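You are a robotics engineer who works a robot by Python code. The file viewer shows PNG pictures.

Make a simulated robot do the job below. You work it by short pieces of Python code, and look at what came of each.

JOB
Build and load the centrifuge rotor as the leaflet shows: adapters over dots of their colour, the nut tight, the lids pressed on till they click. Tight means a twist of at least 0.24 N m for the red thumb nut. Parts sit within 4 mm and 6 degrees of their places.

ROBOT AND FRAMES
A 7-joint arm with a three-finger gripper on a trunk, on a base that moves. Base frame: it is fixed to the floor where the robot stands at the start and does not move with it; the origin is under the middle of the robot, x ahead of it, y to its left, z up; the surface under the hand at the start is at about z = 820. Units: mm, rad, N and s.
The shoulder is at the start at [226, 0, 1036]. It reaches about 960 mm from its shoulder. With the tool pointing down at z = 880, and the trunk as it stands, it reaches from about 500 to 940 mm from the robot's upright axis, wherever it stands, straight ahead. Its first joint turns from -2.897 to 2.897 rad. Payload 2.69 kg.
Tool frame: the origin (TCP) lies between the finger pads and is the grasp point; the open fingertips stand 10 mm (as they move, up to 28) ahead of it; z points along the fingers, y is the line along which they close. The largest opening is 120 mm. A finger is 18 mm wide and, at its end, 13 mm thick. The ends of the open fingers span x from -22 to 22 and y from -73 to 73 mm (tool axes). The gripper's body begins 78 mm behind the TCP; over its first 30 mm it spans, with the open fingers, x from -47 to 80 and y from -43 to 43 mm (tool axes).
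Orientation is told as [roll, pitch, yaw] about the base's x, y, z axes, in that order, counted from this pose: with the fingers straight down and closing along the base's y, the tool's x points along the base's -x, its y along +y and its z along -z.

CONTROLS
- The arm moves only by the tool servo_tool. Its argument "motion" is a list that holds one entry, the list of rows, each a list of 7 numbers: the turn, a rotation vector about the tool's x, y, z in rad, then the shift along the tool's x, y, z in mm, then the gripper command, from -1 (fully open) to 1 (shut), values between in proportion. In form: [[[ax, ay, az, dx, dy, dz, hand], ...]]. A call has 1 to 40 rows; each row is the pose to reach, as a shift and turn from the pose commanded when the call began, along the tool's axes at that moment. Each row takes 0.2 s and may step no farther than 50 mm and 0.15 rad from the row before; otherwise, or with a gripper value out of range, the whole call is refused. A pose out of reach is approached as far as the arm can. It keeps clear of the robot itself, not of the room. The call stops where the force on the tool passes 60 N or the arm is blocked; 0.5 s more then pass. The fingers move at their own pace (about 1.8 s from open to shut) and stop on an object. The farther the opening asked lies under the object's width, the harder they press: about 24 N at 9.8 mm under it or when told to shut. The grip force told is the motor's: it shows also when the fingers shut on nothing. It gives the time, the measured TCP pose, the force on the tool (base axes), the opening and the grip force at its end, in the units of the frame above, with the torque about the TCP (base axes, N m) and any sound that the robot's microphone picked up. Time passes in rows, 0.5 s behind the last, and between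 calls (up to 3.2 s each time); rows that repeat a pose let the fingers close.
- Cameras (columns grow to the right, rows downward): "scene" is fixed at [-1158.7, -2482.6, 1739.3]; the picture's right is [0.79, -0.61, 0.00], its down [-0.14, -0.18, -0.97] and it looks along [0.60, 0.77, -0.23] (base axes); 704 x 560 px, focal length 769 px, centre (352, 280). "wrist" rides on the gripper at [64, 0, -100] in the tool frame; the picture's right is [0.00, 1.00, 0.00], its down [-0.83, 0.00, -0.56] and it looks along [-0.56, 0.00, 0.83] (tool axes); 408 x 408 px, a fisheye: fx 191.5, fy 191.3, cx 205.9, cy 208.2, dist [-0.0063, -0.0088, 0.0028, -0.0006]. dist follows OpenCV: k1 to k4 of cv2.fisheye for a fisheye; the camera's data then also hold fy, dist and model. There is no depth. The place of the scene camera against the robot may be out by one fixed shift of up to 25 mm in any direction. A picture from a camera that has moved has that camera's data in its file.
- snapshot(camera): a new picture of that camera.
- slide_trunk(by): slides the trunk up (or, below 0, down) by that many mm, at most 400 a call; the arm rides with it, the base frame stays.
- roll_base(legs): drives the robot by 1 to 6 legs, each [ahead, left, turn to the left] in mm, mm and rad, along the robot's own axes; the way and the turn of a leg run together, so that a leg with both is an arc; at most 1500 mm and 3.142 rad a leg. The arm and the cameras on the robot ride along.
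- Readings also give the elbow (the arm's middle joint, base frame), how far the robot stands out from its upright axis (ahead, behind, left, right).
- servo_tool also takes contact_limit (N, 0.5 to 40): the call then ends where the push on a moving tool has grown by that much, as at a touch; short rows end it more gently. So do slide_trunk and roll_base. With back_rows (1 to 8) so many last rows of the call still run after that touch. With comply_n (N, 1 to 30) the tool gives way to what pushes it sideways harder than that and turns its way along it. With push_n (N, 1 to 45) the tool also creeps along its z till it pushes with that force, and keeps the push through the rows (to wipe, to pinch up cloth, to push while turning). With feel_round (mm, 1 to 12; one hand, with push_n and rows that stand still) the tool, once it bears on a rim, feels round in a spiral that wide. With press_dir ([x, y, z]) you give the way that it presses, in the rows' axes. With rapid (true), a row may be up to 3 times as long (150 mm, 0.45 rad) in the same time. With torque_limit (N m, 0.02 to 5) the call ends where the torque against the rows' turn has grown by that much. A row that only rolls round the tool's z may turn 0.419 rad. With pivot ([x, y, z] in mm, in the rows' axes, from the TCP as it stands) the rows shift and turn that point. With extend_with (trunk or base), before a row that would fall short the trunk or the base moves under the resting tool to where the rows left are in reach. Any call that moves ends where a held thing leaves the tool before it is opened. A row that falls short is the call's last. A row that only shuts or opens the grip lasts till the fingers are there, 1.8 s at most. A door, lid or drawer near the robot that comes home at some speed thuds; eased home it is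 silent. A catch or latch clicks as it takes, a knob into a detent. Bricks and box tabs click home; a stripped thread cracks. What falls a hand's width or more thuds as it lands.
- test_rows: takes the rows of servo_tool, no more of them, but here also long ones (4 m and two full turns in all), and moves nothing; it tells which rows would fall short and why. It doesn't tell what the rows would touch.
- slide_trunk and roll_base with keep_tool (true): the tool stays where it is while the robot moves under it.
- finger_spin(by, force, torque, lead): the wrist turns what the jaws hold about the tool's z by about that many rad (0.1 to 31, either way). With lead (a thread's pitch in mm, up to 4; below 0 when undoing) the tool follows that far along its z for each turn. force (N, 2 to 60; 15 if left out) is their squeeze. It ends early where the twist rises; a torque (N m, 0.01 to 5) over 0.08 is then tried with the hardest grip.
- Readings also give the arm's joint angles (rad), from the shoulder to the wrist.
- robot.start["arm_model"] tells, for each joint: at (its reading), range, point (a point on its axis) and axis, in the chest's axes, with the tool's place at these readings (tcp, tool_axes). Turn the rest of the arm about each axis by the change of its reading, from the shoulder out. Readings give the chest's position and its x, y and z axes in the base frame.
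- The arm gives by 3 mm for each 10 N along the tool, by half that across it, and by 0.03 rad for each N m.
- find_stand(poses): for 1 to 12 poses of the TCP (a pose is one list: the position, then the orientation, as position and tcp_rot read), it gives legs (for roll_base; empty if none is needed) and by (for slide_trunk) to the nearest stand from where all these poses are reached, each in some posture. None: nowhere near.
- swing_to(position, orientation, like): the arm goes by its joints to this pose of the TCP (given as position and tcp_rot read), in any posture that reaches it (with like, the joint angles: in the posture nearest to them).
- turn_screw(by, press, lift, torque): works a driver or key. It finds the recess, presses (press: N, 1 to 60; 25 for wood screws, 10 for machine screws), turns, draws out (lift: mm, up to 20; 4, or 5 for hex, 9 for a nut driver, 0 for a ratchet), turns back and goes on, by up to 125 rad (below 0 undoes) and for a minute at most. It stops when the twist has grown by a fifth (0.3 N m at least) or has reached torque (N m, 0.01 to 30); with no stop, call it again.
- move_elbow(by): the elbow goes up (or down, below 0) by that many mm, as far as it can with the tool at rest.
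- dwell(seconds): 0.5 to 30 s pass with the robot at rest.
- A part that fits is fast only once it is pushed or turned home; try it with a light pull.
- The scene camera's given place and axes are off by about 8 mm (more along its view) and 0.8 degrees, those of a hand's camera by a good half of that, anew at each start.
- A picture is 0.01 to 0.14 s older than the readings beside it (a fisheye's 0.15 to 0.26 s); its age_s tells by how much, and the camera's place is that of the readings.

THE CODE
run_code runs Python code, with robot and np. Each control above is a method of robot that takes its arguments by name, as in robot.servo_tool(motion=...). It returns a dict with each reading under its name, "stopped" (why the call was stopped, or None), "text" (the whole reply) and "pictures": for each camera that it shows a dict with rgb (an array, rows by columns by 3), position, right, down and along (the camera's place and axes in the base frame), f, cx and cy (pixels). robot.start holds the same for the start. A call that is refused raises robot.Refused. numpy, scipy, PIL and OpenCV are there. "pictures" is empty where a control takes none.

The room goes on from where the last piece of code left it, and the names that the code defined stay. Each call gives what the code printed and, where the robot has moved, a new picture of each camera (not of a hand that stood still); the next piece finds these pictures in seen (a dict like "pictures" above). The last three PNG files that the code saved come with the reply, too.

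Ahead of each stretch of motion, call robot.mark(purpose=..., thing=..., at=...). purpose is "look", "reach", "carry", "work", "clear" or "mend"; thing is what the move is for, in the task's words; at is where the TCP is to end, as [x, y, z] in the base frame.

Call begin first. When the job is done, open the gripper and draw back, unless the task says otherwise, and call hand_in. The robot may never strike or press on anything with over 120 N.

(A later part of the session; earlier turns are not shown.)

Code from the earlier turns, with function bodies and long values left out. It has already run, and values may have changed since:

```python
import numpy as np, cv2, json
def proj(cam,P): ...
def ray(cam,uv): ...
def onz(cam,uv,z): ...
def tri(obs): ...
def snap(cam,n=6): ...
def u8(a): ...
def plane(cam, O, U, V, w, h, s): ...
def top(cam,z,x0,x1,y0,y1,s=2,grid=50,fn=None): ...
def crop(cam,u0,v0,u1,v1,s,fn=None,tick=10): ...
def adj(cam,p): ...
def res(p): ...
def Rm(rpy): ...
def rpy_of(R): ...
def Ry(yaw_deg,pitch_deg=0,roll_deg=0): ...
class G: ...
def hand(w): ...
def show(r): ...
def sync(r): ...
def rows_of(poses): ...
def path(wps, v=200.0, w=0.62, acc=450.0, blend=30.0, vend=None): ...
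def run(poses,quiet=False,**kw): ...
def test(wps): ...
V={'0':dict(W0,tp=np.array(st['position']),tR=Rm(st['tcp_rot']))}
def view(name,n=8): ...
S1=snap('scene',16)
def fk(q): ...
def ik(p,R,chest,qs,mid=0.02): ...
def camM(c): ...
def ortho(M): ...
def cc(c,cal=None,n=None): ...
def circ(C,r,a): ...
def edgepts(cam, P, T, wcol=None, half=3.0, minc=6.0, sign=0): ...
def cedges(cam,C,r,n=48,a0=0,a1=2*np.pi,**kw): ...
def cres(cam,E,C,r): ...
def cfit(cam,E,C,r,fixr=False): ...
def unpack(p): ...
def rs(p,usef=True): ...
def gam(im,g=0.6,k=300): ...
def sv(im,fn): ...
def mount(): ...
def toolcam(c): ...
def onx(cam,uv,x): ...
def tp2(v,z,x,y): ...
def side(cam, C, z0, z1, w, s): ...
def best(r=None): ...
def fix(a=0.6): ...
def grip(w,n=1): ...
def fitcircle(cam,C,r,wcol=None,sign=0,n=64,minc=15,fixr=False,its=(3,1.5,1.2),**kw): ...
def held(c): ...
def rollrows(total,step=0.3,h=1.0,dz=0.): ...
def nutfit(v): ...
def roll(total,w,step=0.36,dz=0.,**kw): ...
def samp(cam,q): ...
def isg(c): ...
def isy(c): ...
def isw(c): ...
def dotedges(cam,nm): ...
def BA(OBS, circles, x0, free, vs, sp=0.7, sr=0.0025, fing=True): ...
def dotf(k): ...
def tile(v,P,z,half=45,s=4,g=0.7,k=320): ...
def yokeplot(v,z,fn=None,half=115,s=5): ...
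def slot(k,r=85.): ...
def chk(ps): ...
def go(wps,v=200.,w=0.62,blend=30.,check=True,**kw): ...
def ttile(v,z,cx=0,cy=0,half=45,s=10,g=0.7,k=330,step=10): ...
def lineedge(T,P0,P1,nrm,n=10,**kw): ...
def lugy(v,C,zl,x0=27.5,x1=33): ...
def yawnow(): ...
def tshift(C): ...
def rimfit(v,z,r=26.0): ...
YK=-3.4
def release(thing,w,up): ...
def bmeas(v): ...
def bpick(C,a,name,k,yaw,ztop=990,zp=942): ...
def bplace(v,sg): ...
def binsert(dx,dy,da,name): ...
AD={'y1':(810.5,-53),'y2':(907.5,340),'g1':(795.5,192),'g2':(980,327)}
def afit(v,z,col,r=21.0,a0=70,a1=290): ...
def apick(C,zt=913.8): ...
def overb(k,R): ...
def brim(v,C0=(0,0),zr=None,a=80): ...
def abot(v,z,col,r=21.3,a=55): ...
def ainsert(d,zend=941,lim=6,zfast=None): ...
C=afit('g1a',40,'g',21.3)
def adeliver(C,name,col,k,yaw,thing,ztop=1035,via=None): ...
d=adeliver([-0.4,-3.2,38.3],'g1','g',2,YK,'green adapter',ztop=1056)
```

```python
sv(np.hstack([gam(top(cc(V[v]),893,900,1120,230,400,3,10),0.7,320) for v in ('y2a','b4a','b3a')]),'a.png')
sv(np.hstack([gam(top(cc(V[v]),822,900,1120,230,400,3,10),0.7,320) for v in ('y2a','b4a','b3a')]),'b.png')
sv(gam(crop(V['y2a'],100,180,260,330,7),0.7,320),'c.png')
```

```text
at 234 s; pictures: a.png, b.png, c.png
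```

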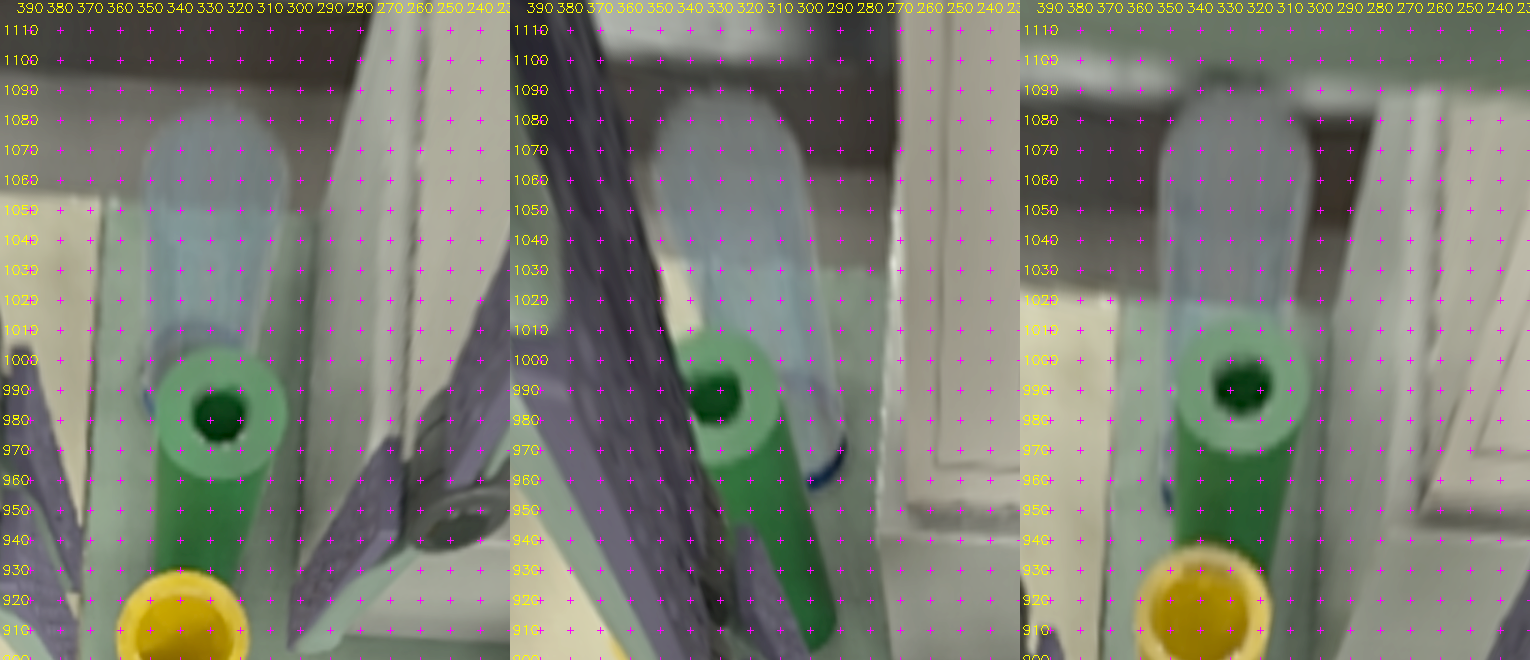

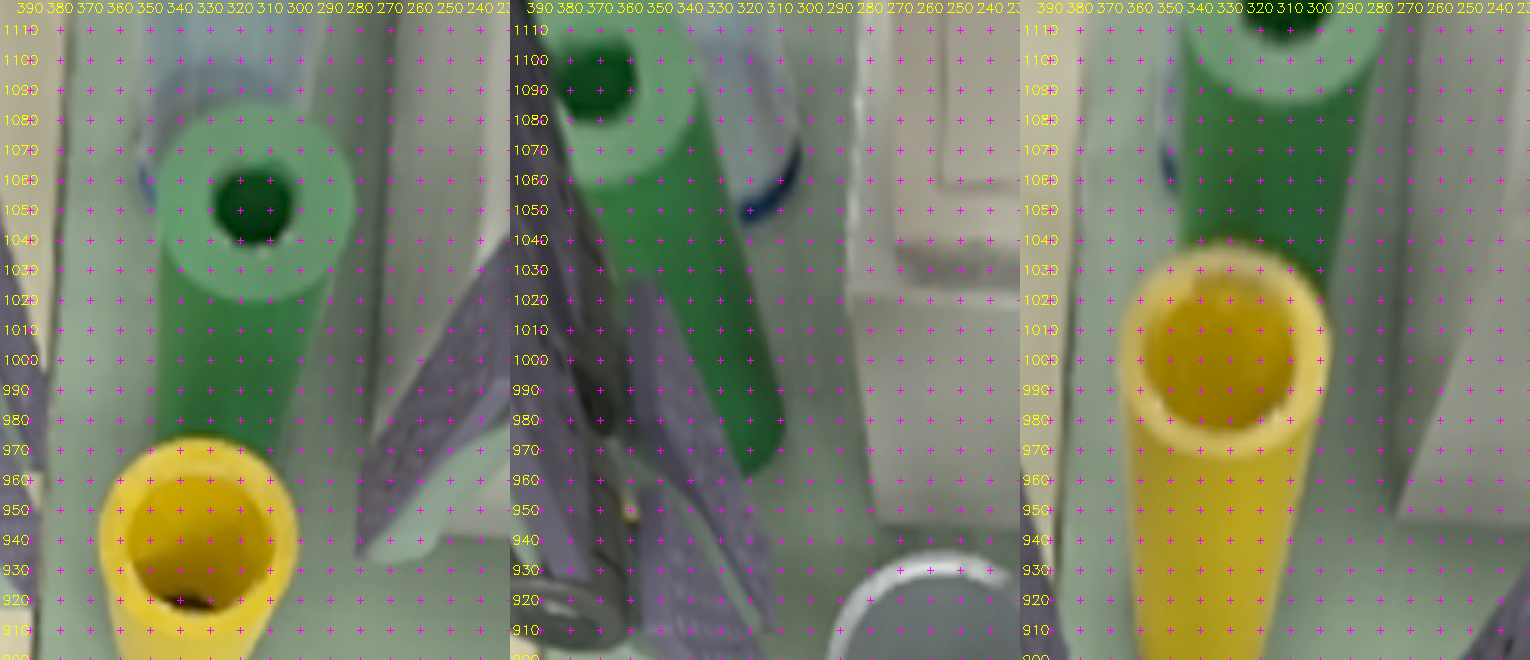

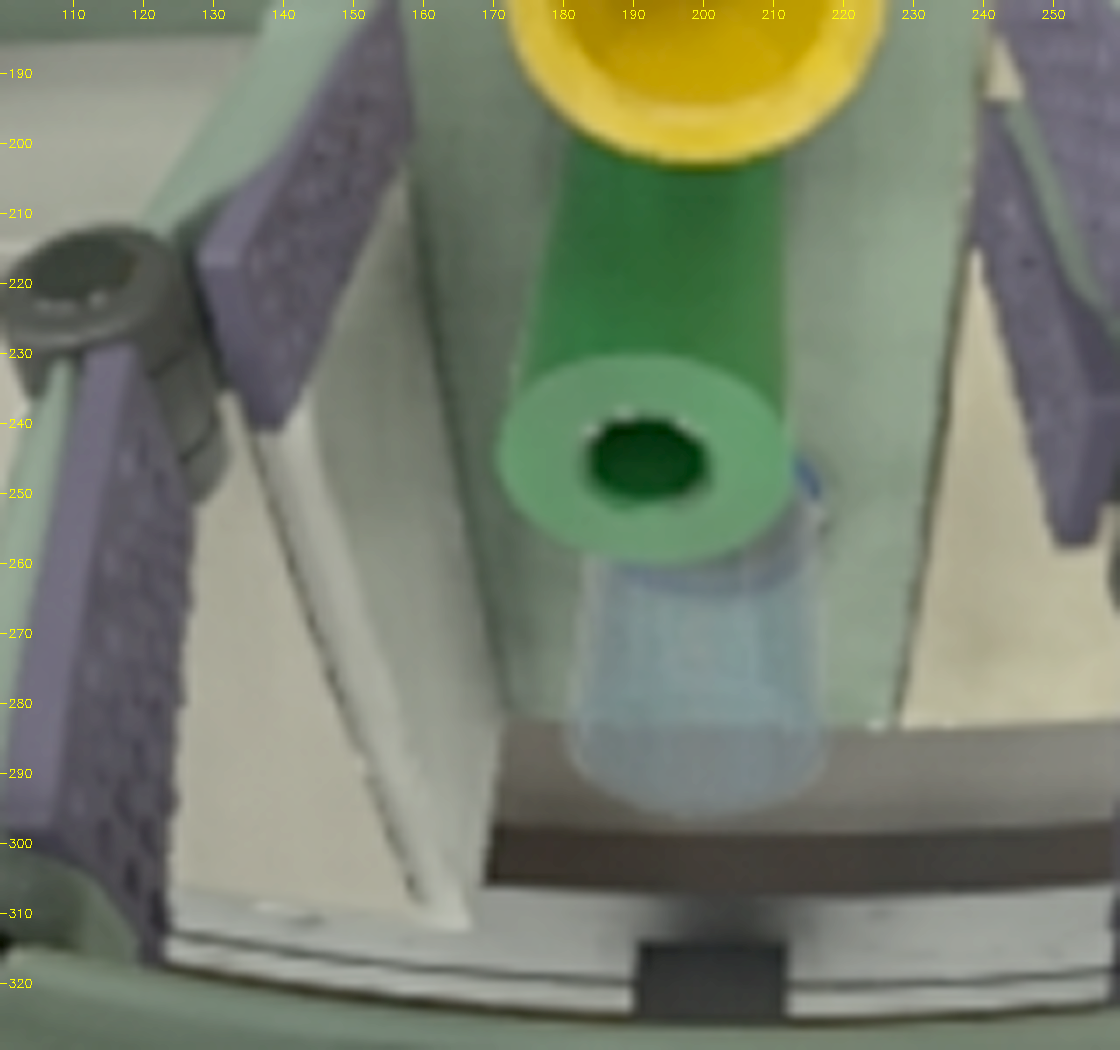

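```python
release('green adapter',56,995)
robot.mark(purpose='reach',thing='green adapter',at=[*AD['g2'],914])
r=go([([G.p[0],G.p[1],1003],None,None),([880,322,1003],None,None),([980,328,985],Ry(YK),55),([980,328,938],None,None)],v=200,blend=22); c=view('g2a',10)
C=afit('g2a',40,'g',21.3); sv(gam(crop(c,80,110,300,330,5),0.7,320),'a.png')
sv(gam(crop(snap('scene'),290,215,400,325,9),0.8,290),'b.png')
```

```text
t 239.1 pos [978.7, 329.3, 936.6] rpy [-0.1 -0.1 -3.4] F [0.3, -0.3, -0.9] T [0.01, -0.02, -0.01] w 55.3 gf 0.1 stop None
   q [0.175, 1.834, -1.606, 0.808, -1.358, 1.728, -2.436] elbow [676.3, 145.7, 1107.0]
   > joints allow a turn about the tool's z of: [5.585, -0.524]
   err [-1.3  1.3 -1.4] [-0.06 -0.11 -0.04]
g2a top [ 0.11 -1.1  36.73] 28 0.08 base [978.6 328.2 899.9]
at 239 s; pictures: scene, wrist, a.png, b.png
```

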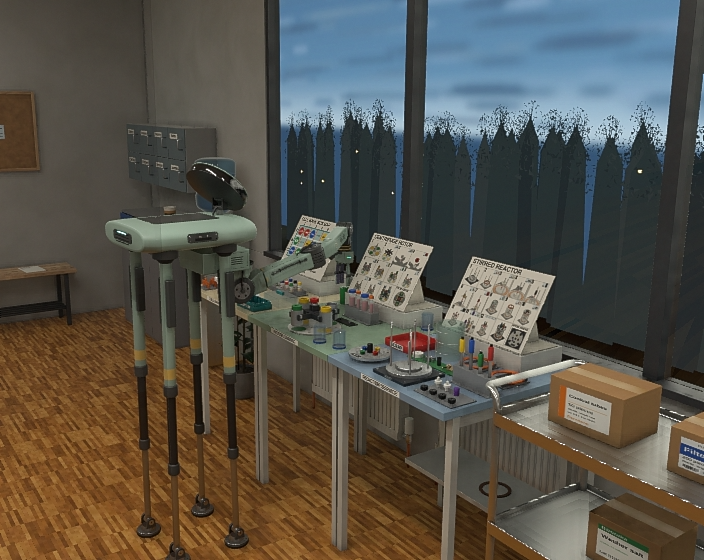

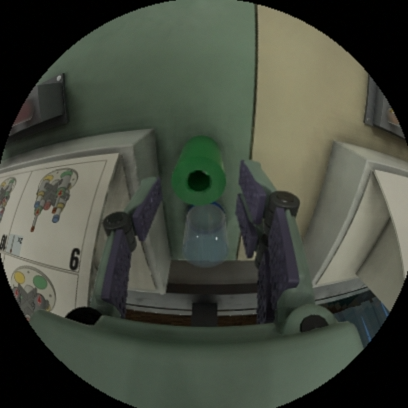

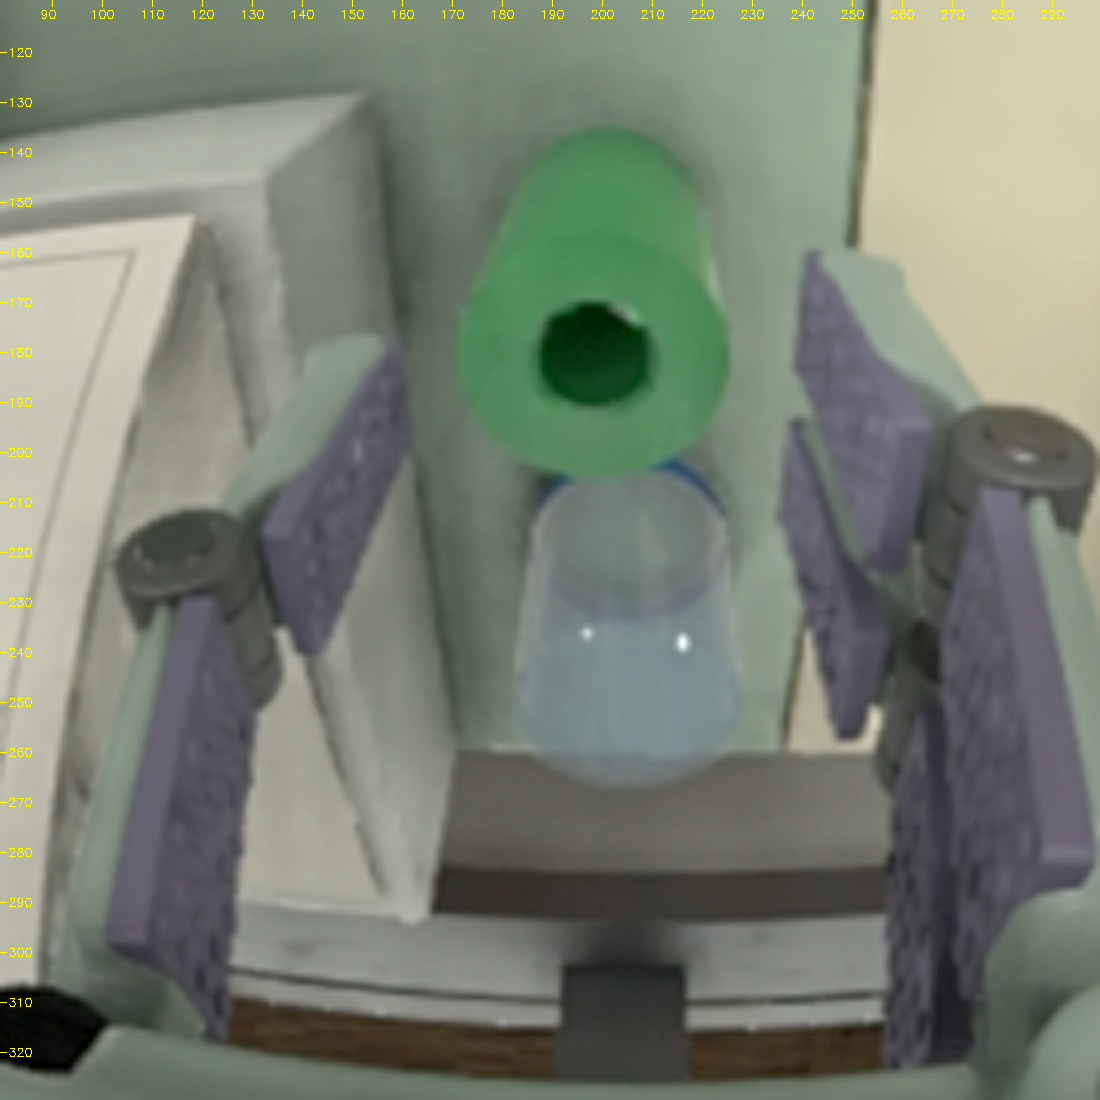

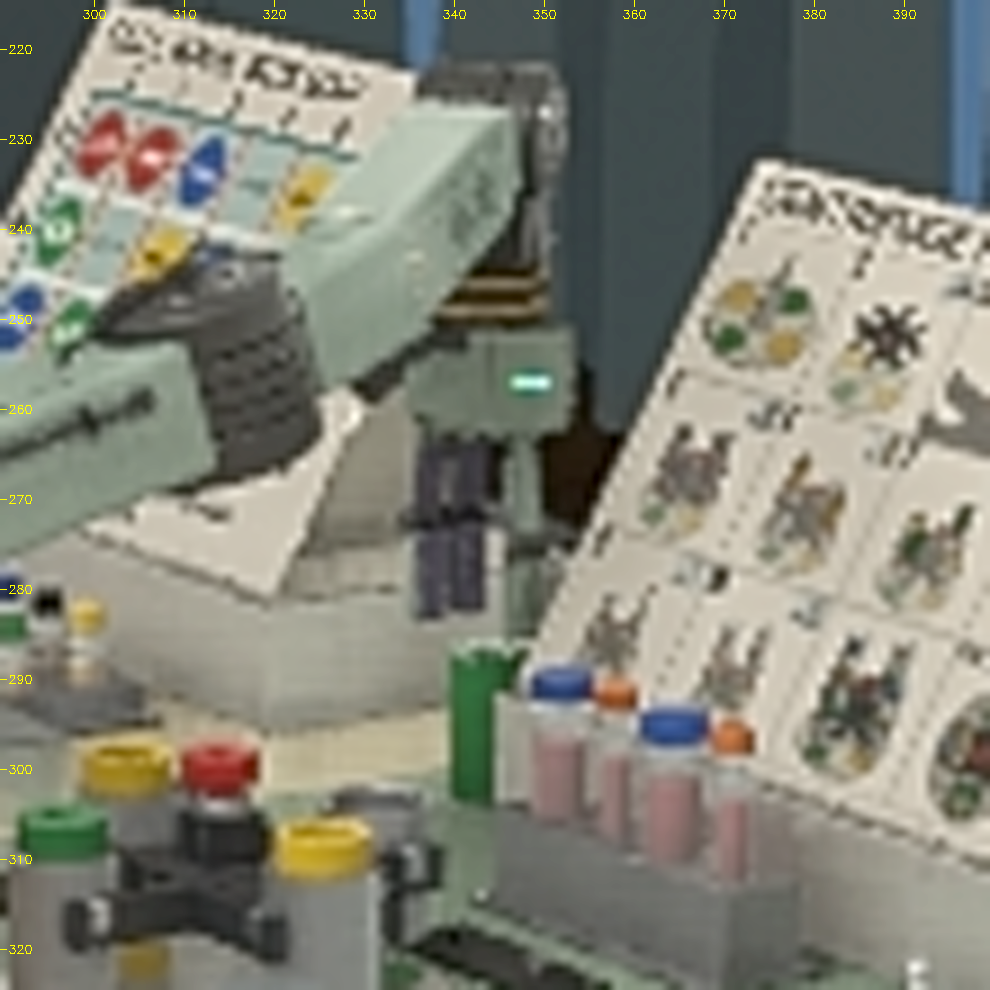

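```python
t=apick([0.0,-1.1],G.p[2]-(37.2-14.3))
R=Ry(YK); s=overb(0,R); robot.mark(purpose='carry',thing='green adapter',at=[*s,945])
go([([t[0],t[1],960],None,None),([900,322,1020],None,None),([s[0],s[1],1038],R,None),([s[0],s[1],1015],None,None)],v=180,blend=22); c=view('g2p',10)
sv(ttile('g2p',V['g2p']['tp'][2]-914,cx=10,half=50,s=7),'a.png')
Cb=brim('g2p'); Ca=abot('g2p',93.0,'g'); d=(Cb-Ca)[:2]; print('offset',d)
if np.abs(d).max()<2.6: r=ainsert(d)
```

```text
t 241.2 pos [979.3, 327.9, 914.4] rpy [ 0.  -0.1 -3. ] F [-0.6, 0.6, 0.0] T [0.0, 0.01, 0.01] w 42.2 gf 24.0 stop None
   q [0.197, 1.806, -1.613, 0.852, -1.367, 1.695, -2.426] elbow [675.2, 135.0, 1099.0]
   > mean force: [-0.12, -0.23, -0.15]
   > joints allow a turn about the tool's z of: [5.585, -0.524]
   err [-0.2  1.3 -0.7] [-0.01 -0.11  0.37]
t 244.8 pos [720.0, 70.9, 1016.9] rpy [ 0.  -0.1 -3. ] F [-0.3, -0.5, -1.2] T [0.03, 0.01, -0.01] w 42.2 gf 23.7 stop None
   q [1.29, 1.892, -1.143, 1.927, -1.108, 1.834, -2.321] elbow [452.4, -144.4, 1141.5]
   > joints allow a turn about the tool's z of: [0.698, -0.698]
   err [1.2 0.3 1.9] [-0.01 -0.11  0.36]
g2p rim outer [  2.31  -0.24 102.9 ] 39 0.14 inner [  1.93   0.19 102.9 ] 59 0.22
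g2p bottom [-0.86 -0.1  93.  ] 64 0.03
offset [2.98038854 0.07789045]
at 245 s; pictures: scene, wrist, a.png
```

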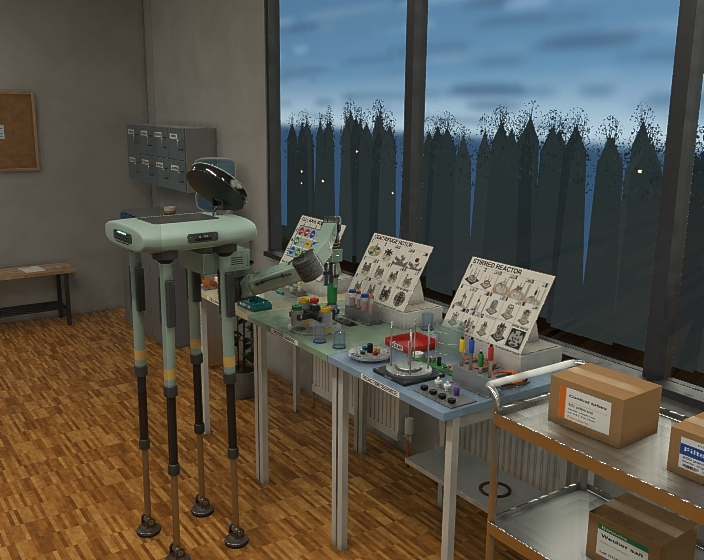

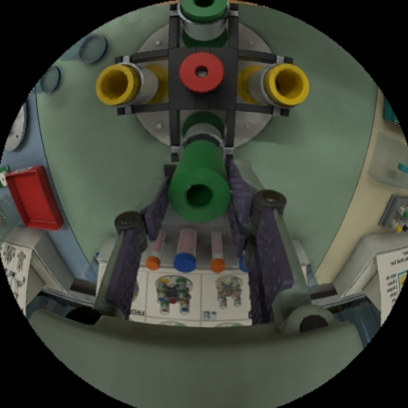

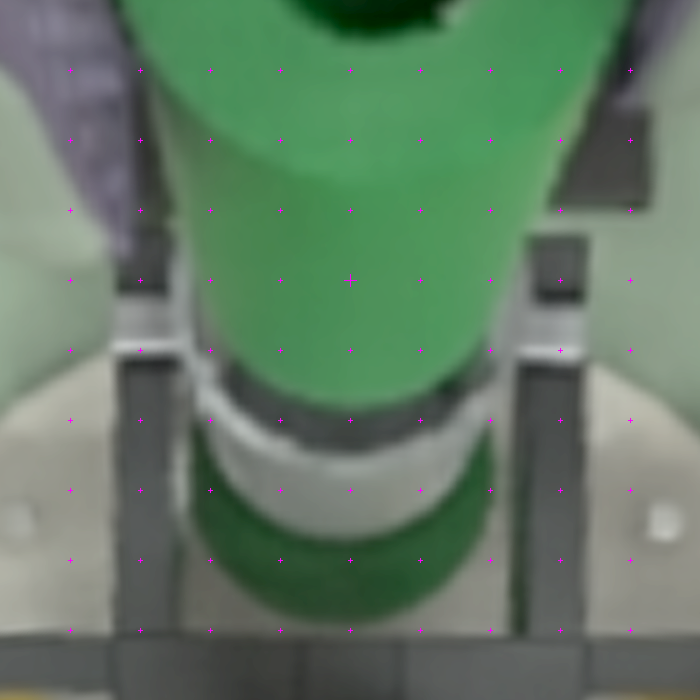

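```python
r=ainsert([2.9,0.1]); c=view('g2s',6); afit('g2s',15,'g',21.3,100,260)
sv(np.hstack([gam(side(cc(V[v]),P,810,960,70,5.5),0.7,320) for v,P in (('b4p',(872,37)),('b4p',(874,86)),('b4a',(877,134)),('b2a',(868,-10)))]),'a.png')
sv(gam(crop(S1,340,282,385,328,24,tick=5),0.8,290),'b.png')
```

```text
t 248.7 pos [716.0, 68.7, 946.6] rpy [ 0.  -0.2 -3. ] F [-0.4, -0.6, 1.7] T [0.0, -0.01, 0.02] w 42.2 gf 23.2 stop stopped in row 16: the force on the tool changed by as much as was asked; the commanded pose now lies on the row's line, as far along as the tool got
   q [1.321, 1.805, -1.251, 2.049, -1.215, 1.735, -2.293] elbow [446.3, -158.7, 1111.4]
   > joints allow a turn about the tool's z of: [1.396, -0.698]
   > stopped in row 16: the force on the tool changed by as much as was asked; the commanded pose now lies on the row's line, as far along as the tool got
   err [0. 0. 0.] [0. 0. 0.]
g2s top [ 0.34  0.13 14.44] 44 0.15 base [715.7  68.8 932.2]
at 249 s; pictures: scene, wrist, a.png, b.png
```

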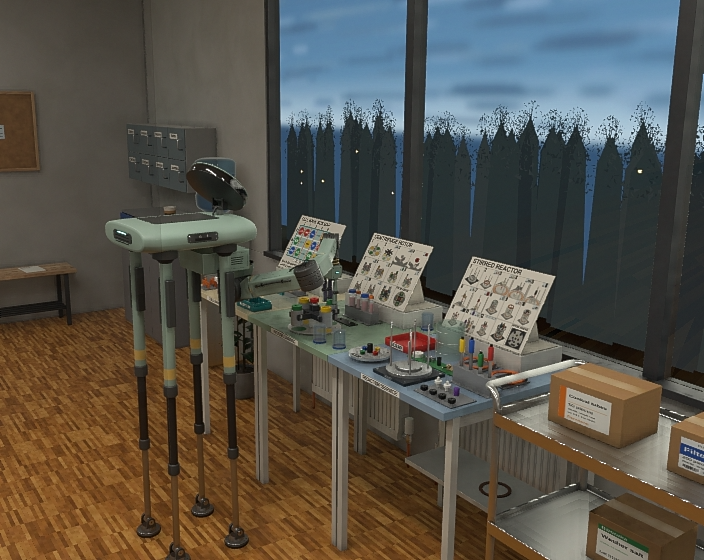

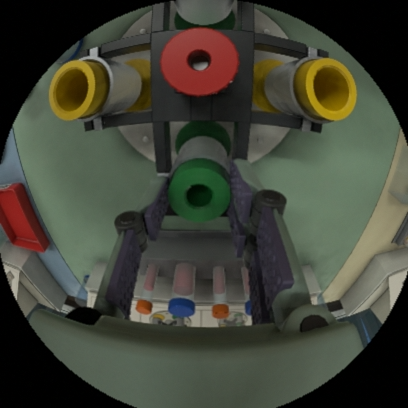

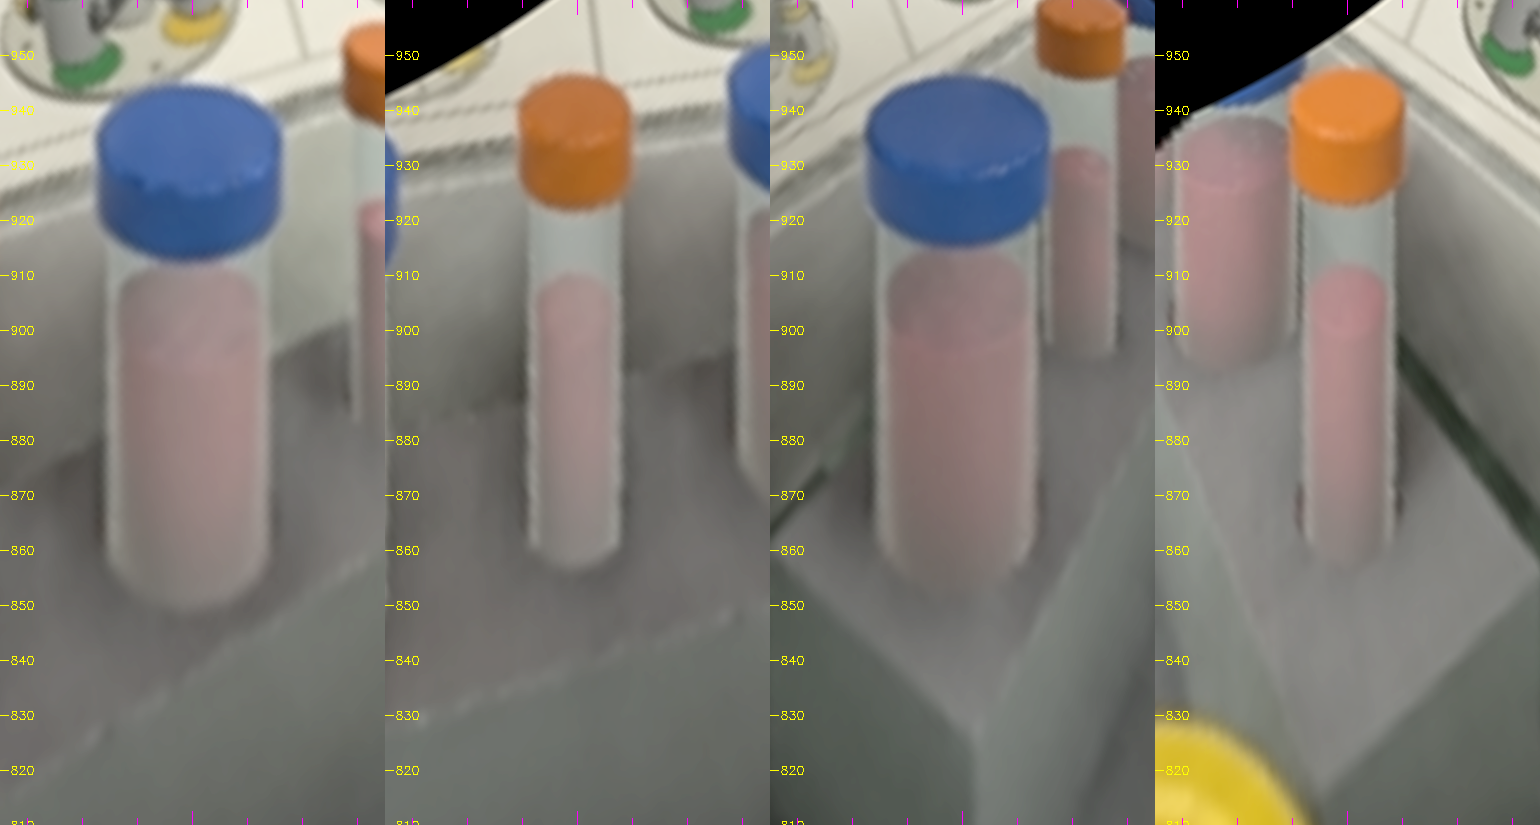

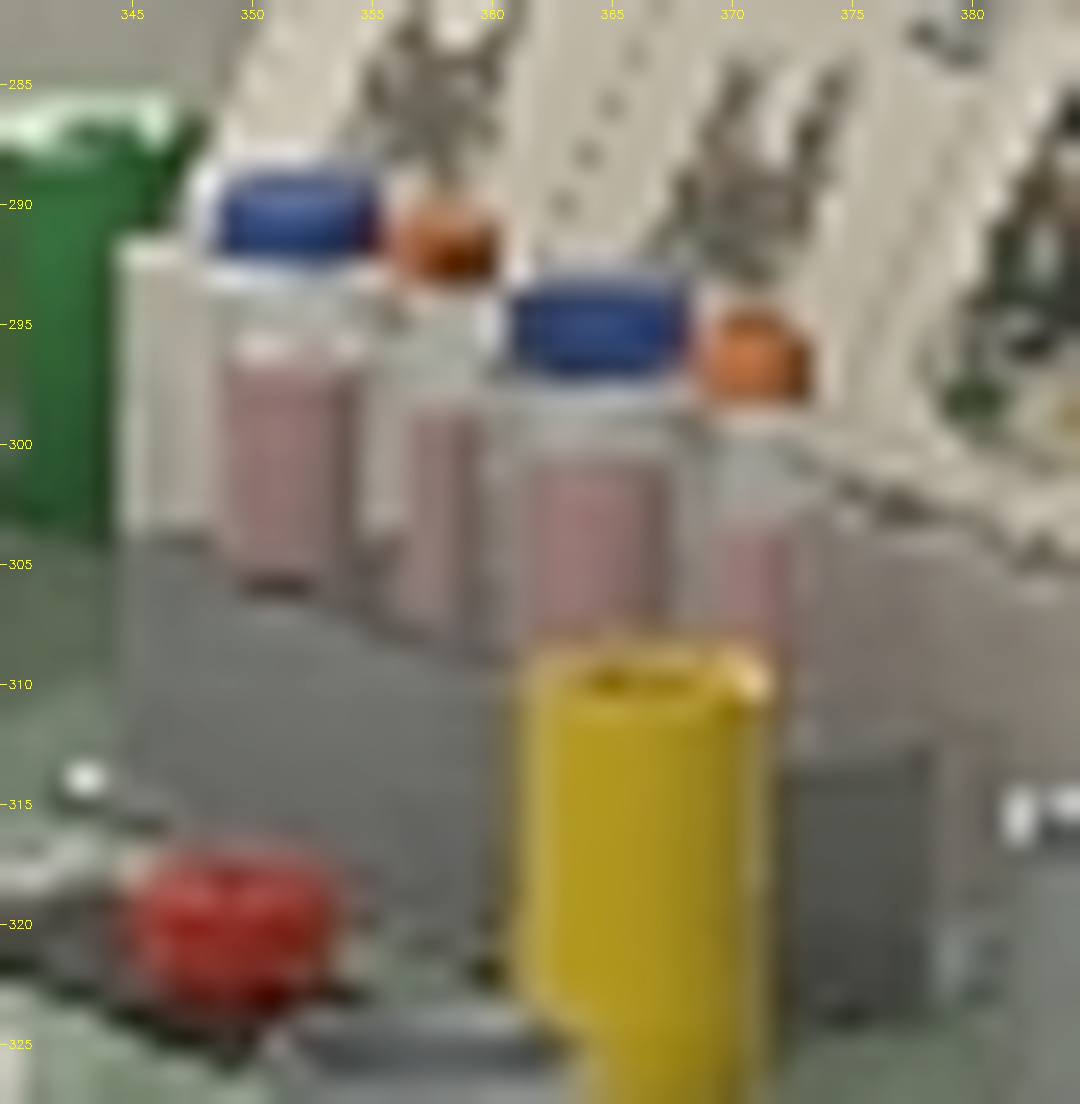

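```python
TU={'o1':(868,-10),'t1':(872,37),'o2':(874,86),'t2':(877,134)}
release('green adapter',54,990)
robot.mark(purpose='reach',thing='blue-capped tube',at=[*TU['t2'],943])
r=go([([G.p[0],G.p[1],995],None,None),([*TU['t2'],1000],Ry(YK-90),50),([*TU['t2'],975],None,None)],v=190,blend=18); c=view('t2a',10)
def capfit(v,z,r,col,a0=80,a1=280):
    T=held(V[v]); C=[0,0,z]; wc=[1,0.5,-1.2] if col=='b' else [-1,0,1.5]
    Co,ro,E,e=fitcircle(T,C,r,wc,1,its=(4,2,1.2),minc=8,a0=np.radians(a0),a1=np.radians(a1))
    print(v,'cap',Co.round(2),round(ro,2),len(E),round(e,2),'base',(V[v]['tp']+V[v]['tR']@Co).round(1)); return Co,ro
C,ro=capfit('t2a',V['t2a']['tp'][2]-936,16.5,'b'); sv(ttile('t2a',C[2],s=8),'a.png')
```

```text
t 253.5 pos [878.3, 136.8, 974.2] rpy [ -0.2  -0.1 -93.6] F [0.9, 0.1, -0.5] T [-0.03, 0.05, 0.01] w 49.8 gf 0.0 stop None
   q [0.834, 1.951, -1.492, 1.45, -1.201, 1.693, -0.857] elbow [573.3, -53.5, 1155.2]
   > joints allow a turn about the tool's z of: [3.84, -2.094]
   err [ 1.3  2.8 -0.8] [-0.1   0.24 -0.22]
t2a cap [-2.93  0.04 38.2 ] 16.99 64 0.1 base [878.  133.8 936. ]
at 254 s; pictures: scene, wrist, a.png
```

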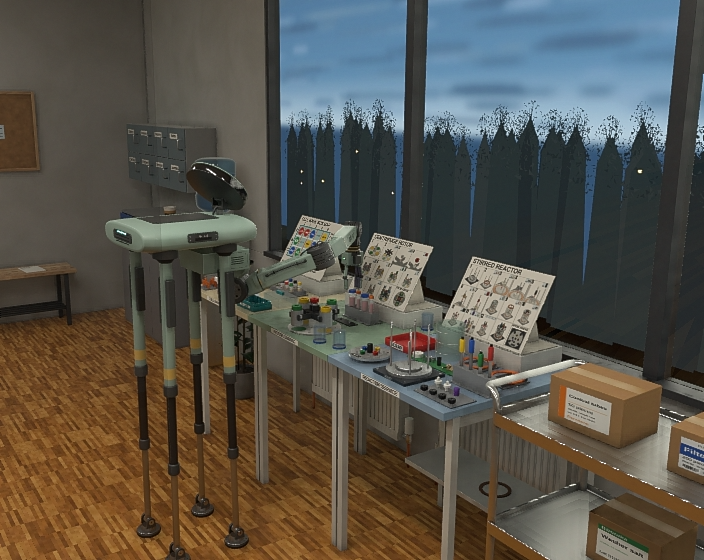

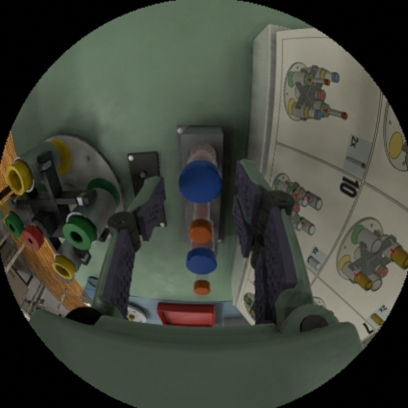

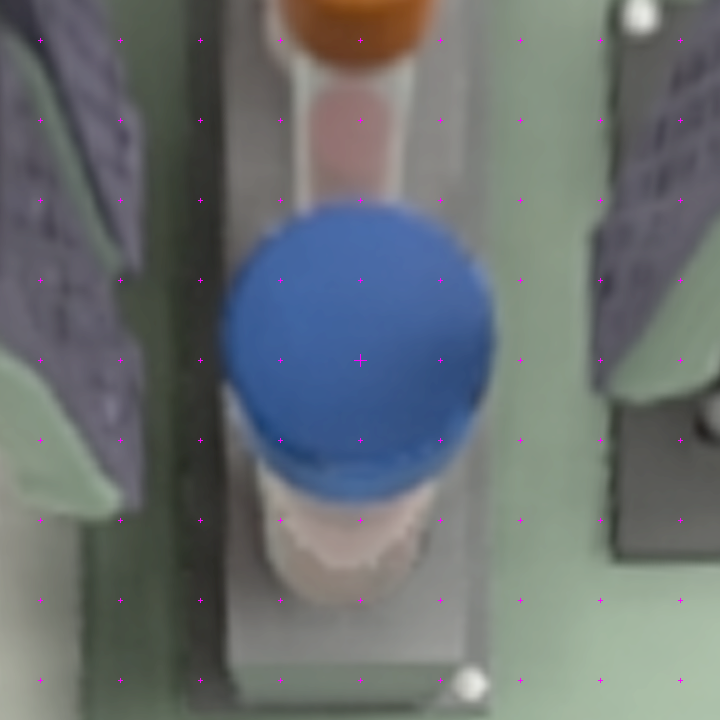

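```python
def tpick(C,zt,w):
    fix(0.4); t=tshift([C[0],C[1]-0.55])
    go([([t[0],t[1],G.p[2]-10],Ry(yawnow()),None),([t[0],t[1],zt],None,w)],v=80,blend=6,quiet=True); grip(0); return t
t=tpick([-2.7,0.04],943,44); c=view('t2g',6)
R=Ry(YK-90); s=overb(1,R); robot.mark(purpose='carry',thing='blue-capped tube',at=[*s,976])
go([([t[0],t[1],1015],None,None),([780,145,1072],None,None),([s[0],s[1],1074],R,None),([s[0],s[1],1060],None,None)],v=170,blend=20); c=view('t2p',10)
sv(ttile('t2p',V['t2p']['tp'][2]-931.5,cx=-10,half=55,s=9),'a.png')
sv(gam(crop(snap('scene'),280,245,350,320,13),0.8,290),'b.png')
```

```text
t 255.5 pos [876.6, 132.1, 941.5] rpy [ -0.1  -0.1 -93.6] F [-0.4, -0.4, -0.2] T [0.01, -0.03, 0.01] w 32.5 gf 23.7 stop None
   q [0.855, 1.911, -1.517, 1.497, -1.234, 1.648, -0.845] elbow [575.9, -60.0, 1136.7]
   > mean force: [0.21, 0.09, 0.21]
   > joints allow a turn about the tool's z of: [3.84, -2.094]
   err [ 0.2 -0.3 -1.5] [-0.05  0.12 -0.15]
t 258.5 pos [639.6, 162.7, 1058.8] rpy [ -0.2  -0.1 -93.6] F [0.4, -0.6, -0.1] T [0.0, 0.04, 0.02] w 32.5 gf 23.9 stop None
   q [1.276, 2.014, -0.96, 2.101, -0.864, 1.806, -0.457] elbow [446.8, -122.7, 1189.3]
   > joints allow a turn about the tool's z of: [0.0, -2.618]
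   err [ 1.1  1.6 -1.2] [-0.04  0.23 -0.22]
at 259 s; pictures: scene, wrist, a.png, b.png
```

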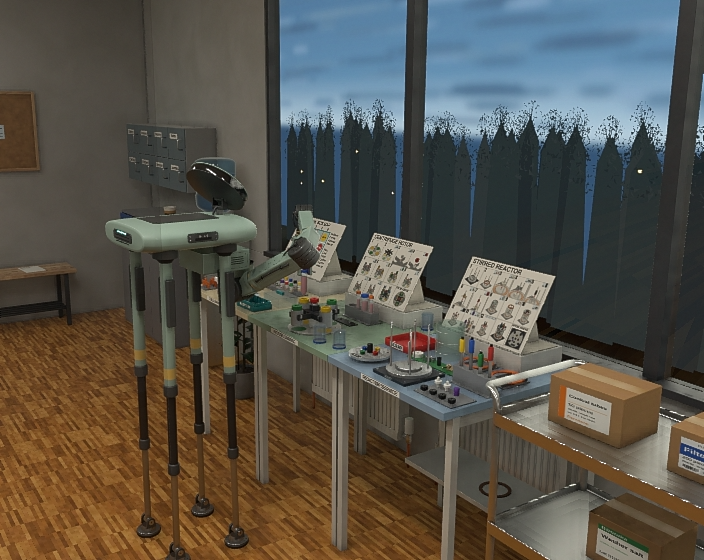

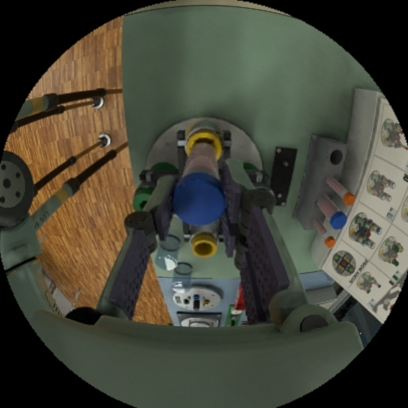

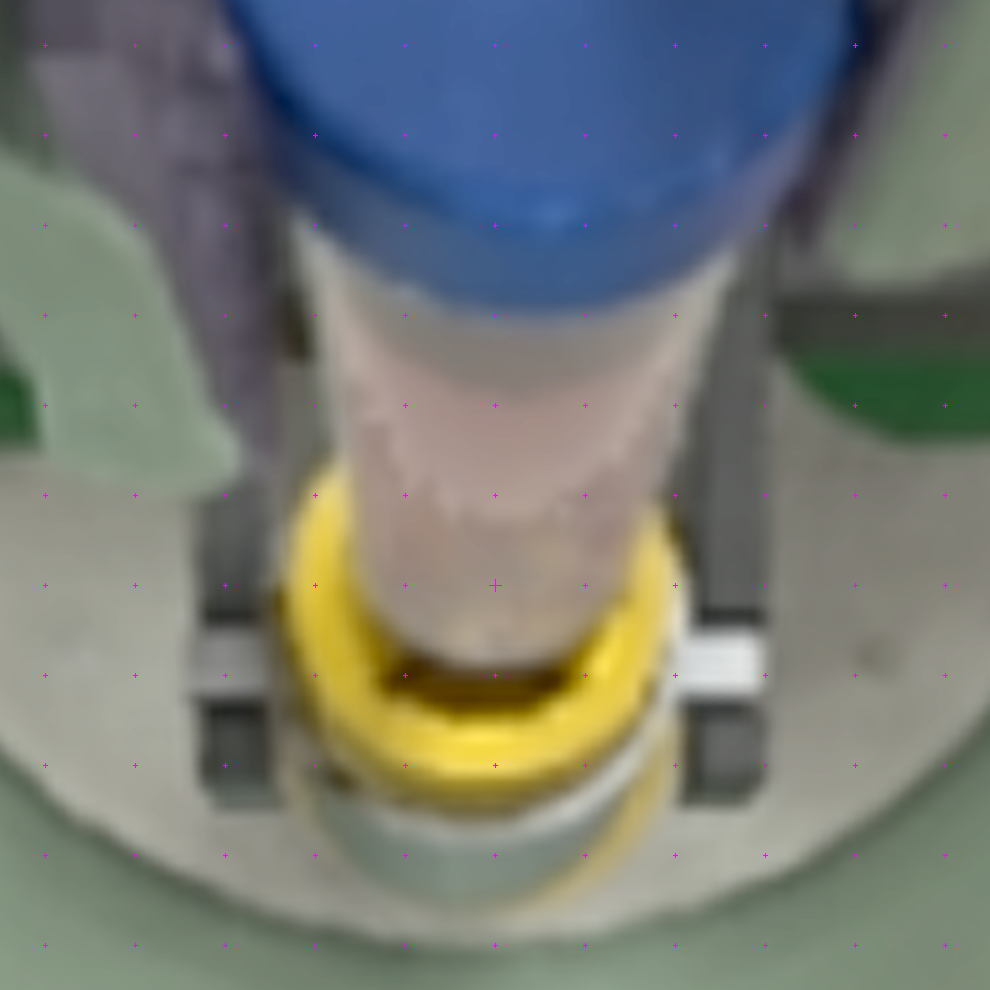

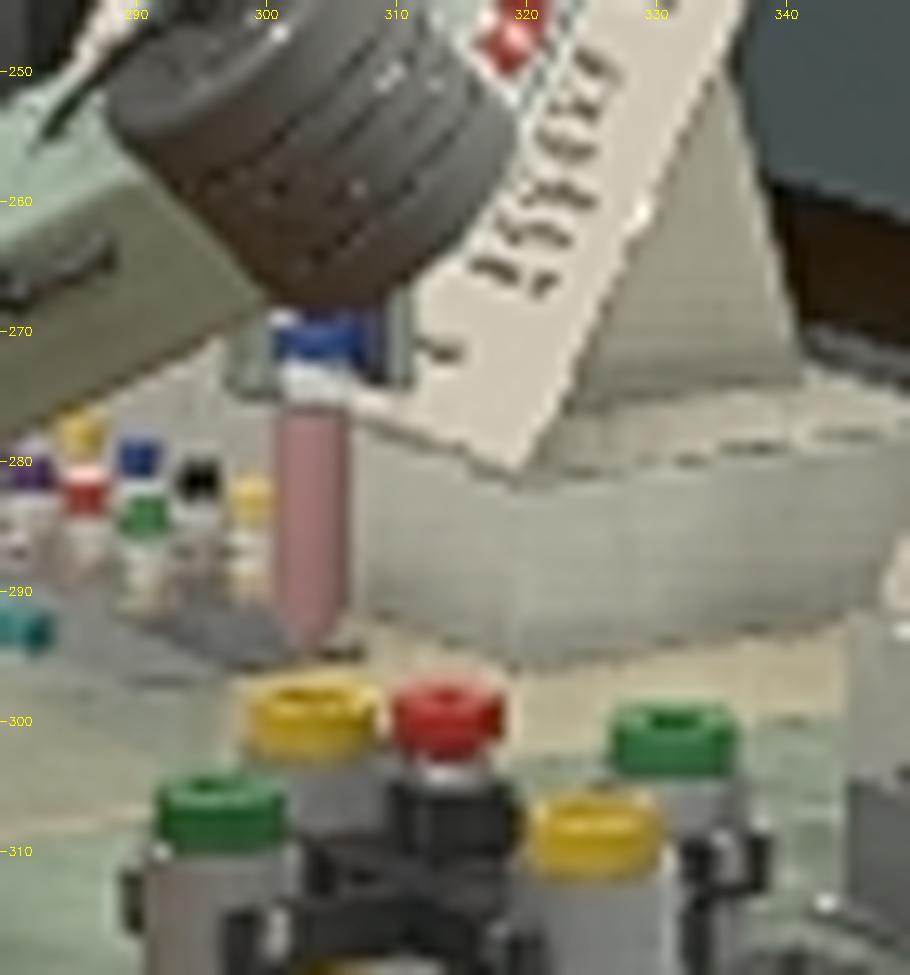

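```python
def adfit(v,col,z=None,a=100):
    T=held(V[v]); z=V[v]['tp'][2]-931.5 if z is None else z
    C,_,E,e=fitcircle(T,[0,0.5,z],21.3,[1,1,-1] if col=='y' else [-0.6,1.5,-0.3],-1,its=(2.5,1.2,1),minc=8,fixr=True,a0=np.radians(-a),a1=np.radians(a)); print(v,'adapter',C.round(2),len(E),round(e,2)); return C
adfit('t2p','y')
r=ainsert([-0.2,0.9],zend=966)
c=view('t2s',6); capfit('t2g',6,17,'b'); capfit('t2s',6,17,'b')
```

```text
t2p adapter [  0.3    1.53 127.3 ] 53 0.14
t 262.8 pos [640.2, 160.7, 973.2] rpy [  0.1  -0.1 -93.6] F [-0.2, -0.1, -0.1] T [-0.02, -0.01, 0.01] w 32.5 gf 23.5 stop stopped in row 19: the force on the tool changed by as much as was asked; the commanded pose now lies on the row's line, as far along as the tool got
   q [1.29, 1.927, -1.114, 2.267, -1.007, 1.665, -0.422] elbow [446.2, -141.7, 1158.2]
   > joints allow a turn about the tool's z of: [0.349, -2.618]
   > stopped in row 19: the force on the tool changed by as much as was asked; the commanded pose now lies on the row's line, as far along as the tool got
   err [0. 0. 0.] [0. 0. 0.]
t2g cap [-0.38  0.18  6.  ] 17.18 54 0.14 base [876.7 131.7 935.5]
t2s cap [-1.1   0.22  6.  ] 17.09 63 0.14 base [640.4 159.6 967.2]
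at 263 s; pictures: scene, wrist
```

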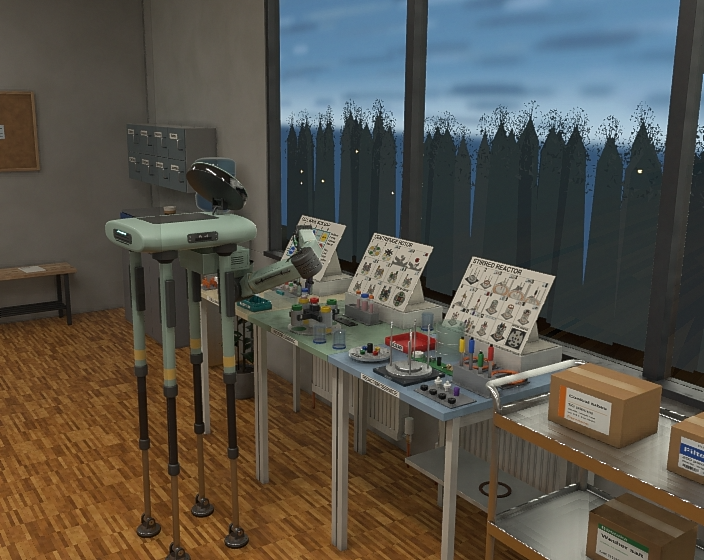

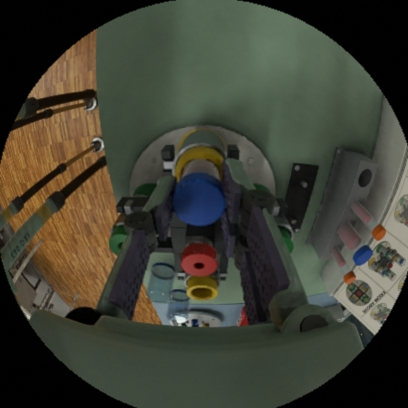

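```python
release('blue-capped tube',48,1015)
robot.mark(purpose='reach',thing='blue-capped tube',at=[*TU['t1'],943])
r=go([([G.p[0],G.p[1],1020],None,None),([*TU['t1'],1005],Ry(YK-90),50),([*TU['t1'],975],None,None)],v=190,blend=16); c=view('t1a',10)
C,ro=capfit('t1a',V['t1a']['tp'][2]-936,17,'b'); sv(ttile('t1a',C[2],s=6),'a.png')
```

```text
t 266.8 pos [871.5, 37.2, 975.9] rpy [ -0.2  -0.2 -93.6] F [0.3, -0.2, -0.4] T [-0.02, 0.0, 0.01] w 49.1 gf 0.0 stop None
   q [0.976, 1.861, -1.395, 1.405, -1.309, 1.791, -1.026] elbow [544.8, -94.9, 1128.5]
   > joints allow a turn about the tool's z of: [4.014, -1.92]
   err [-0.5  0.2  0.9] [-0.16  0.24 -0.22]
t1a cap [-7.80e-01  3.00e-02  3.99e+01] 16.96 64 0.07 base [871.3  36.3 936. ]
at 267 s; pictures: scene, wrist, a.png
```

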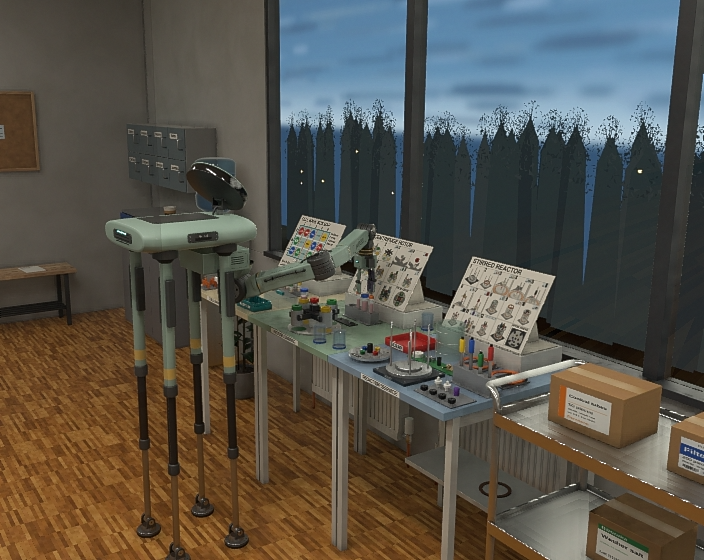

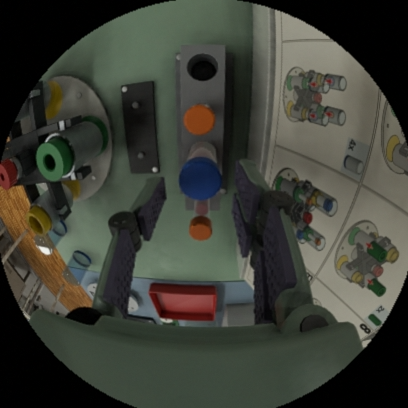

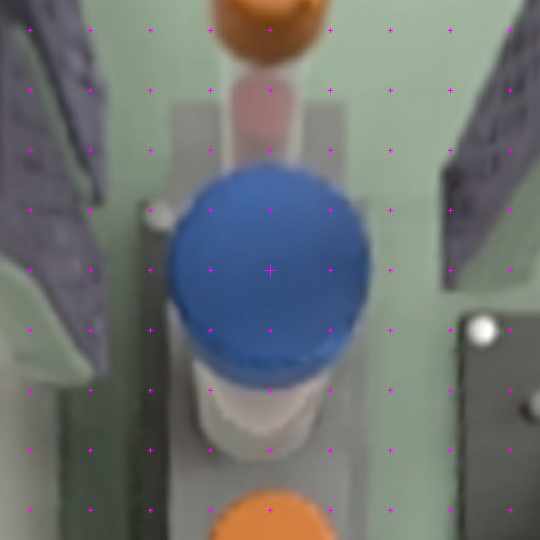

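```python
t=tpick([-0.7,0.1],943,44)
R=Ry(YK-90); s=overb(3,R); robot.mark(purpose='carry',thing='blue-capped tube',at=[*s,974])
go([([t[0],t[1],1015],None,None),([780,10,1070],None,None),([s[0],s[1],1073],R,None),([s[0],s[1],1060],None,None)],v=170,blend=20); c=view('t1p',10)
sv(ttile('t1p',V['t1p']['tp'][2]-931.5,cx=-10,half=55,s=9),'a.png'); adfit('t1p','y')
```

```text
t 268.6 pos [871.0, 36.1, 943.3] rpy [ -0.1   0.  -93.2] F [-0.4, -0.4, -0.1] T [-0.04, 0.0, -0.02] w 32.8 gf 24.2 stop None
   q [0.993, 1.815, -1.422, 1.454, -1.34, 1.744, -1.018] elbow [545.6, -102.4, 1107.1]
   > mean force: [-0.09, 0.06, 0.08]
   > joints allow a turn about the tool's z of: [4.014, -1.92]
   err [ 0.  -0.2  0.3] [0.01 0.11 0.26]
t 271.6 pos [629.2, -7.5, 1060.3] rpy [ -0.2   0.  -93.2] F [0.7, -0.9, 0.0] T [0.03, 0.0, -0.01] w 32.8 gf 23.9 stop None
   q [1.651, 1.936, -0.995, 1.998, -0.97, 1.894, -0.96] elbow [329.2, -160.0, 1164.7]
   > joints allow a turn about the tool's z of: [0.0, -2.094]
   err [0.8 1.1 0.3] [0.01 0.23 0.18]
t1p adapter [-3.000e-02  2.270e+00  1.288e+02] 54 0.15
at 272 s; pictures: scene, wrist, a.png
```

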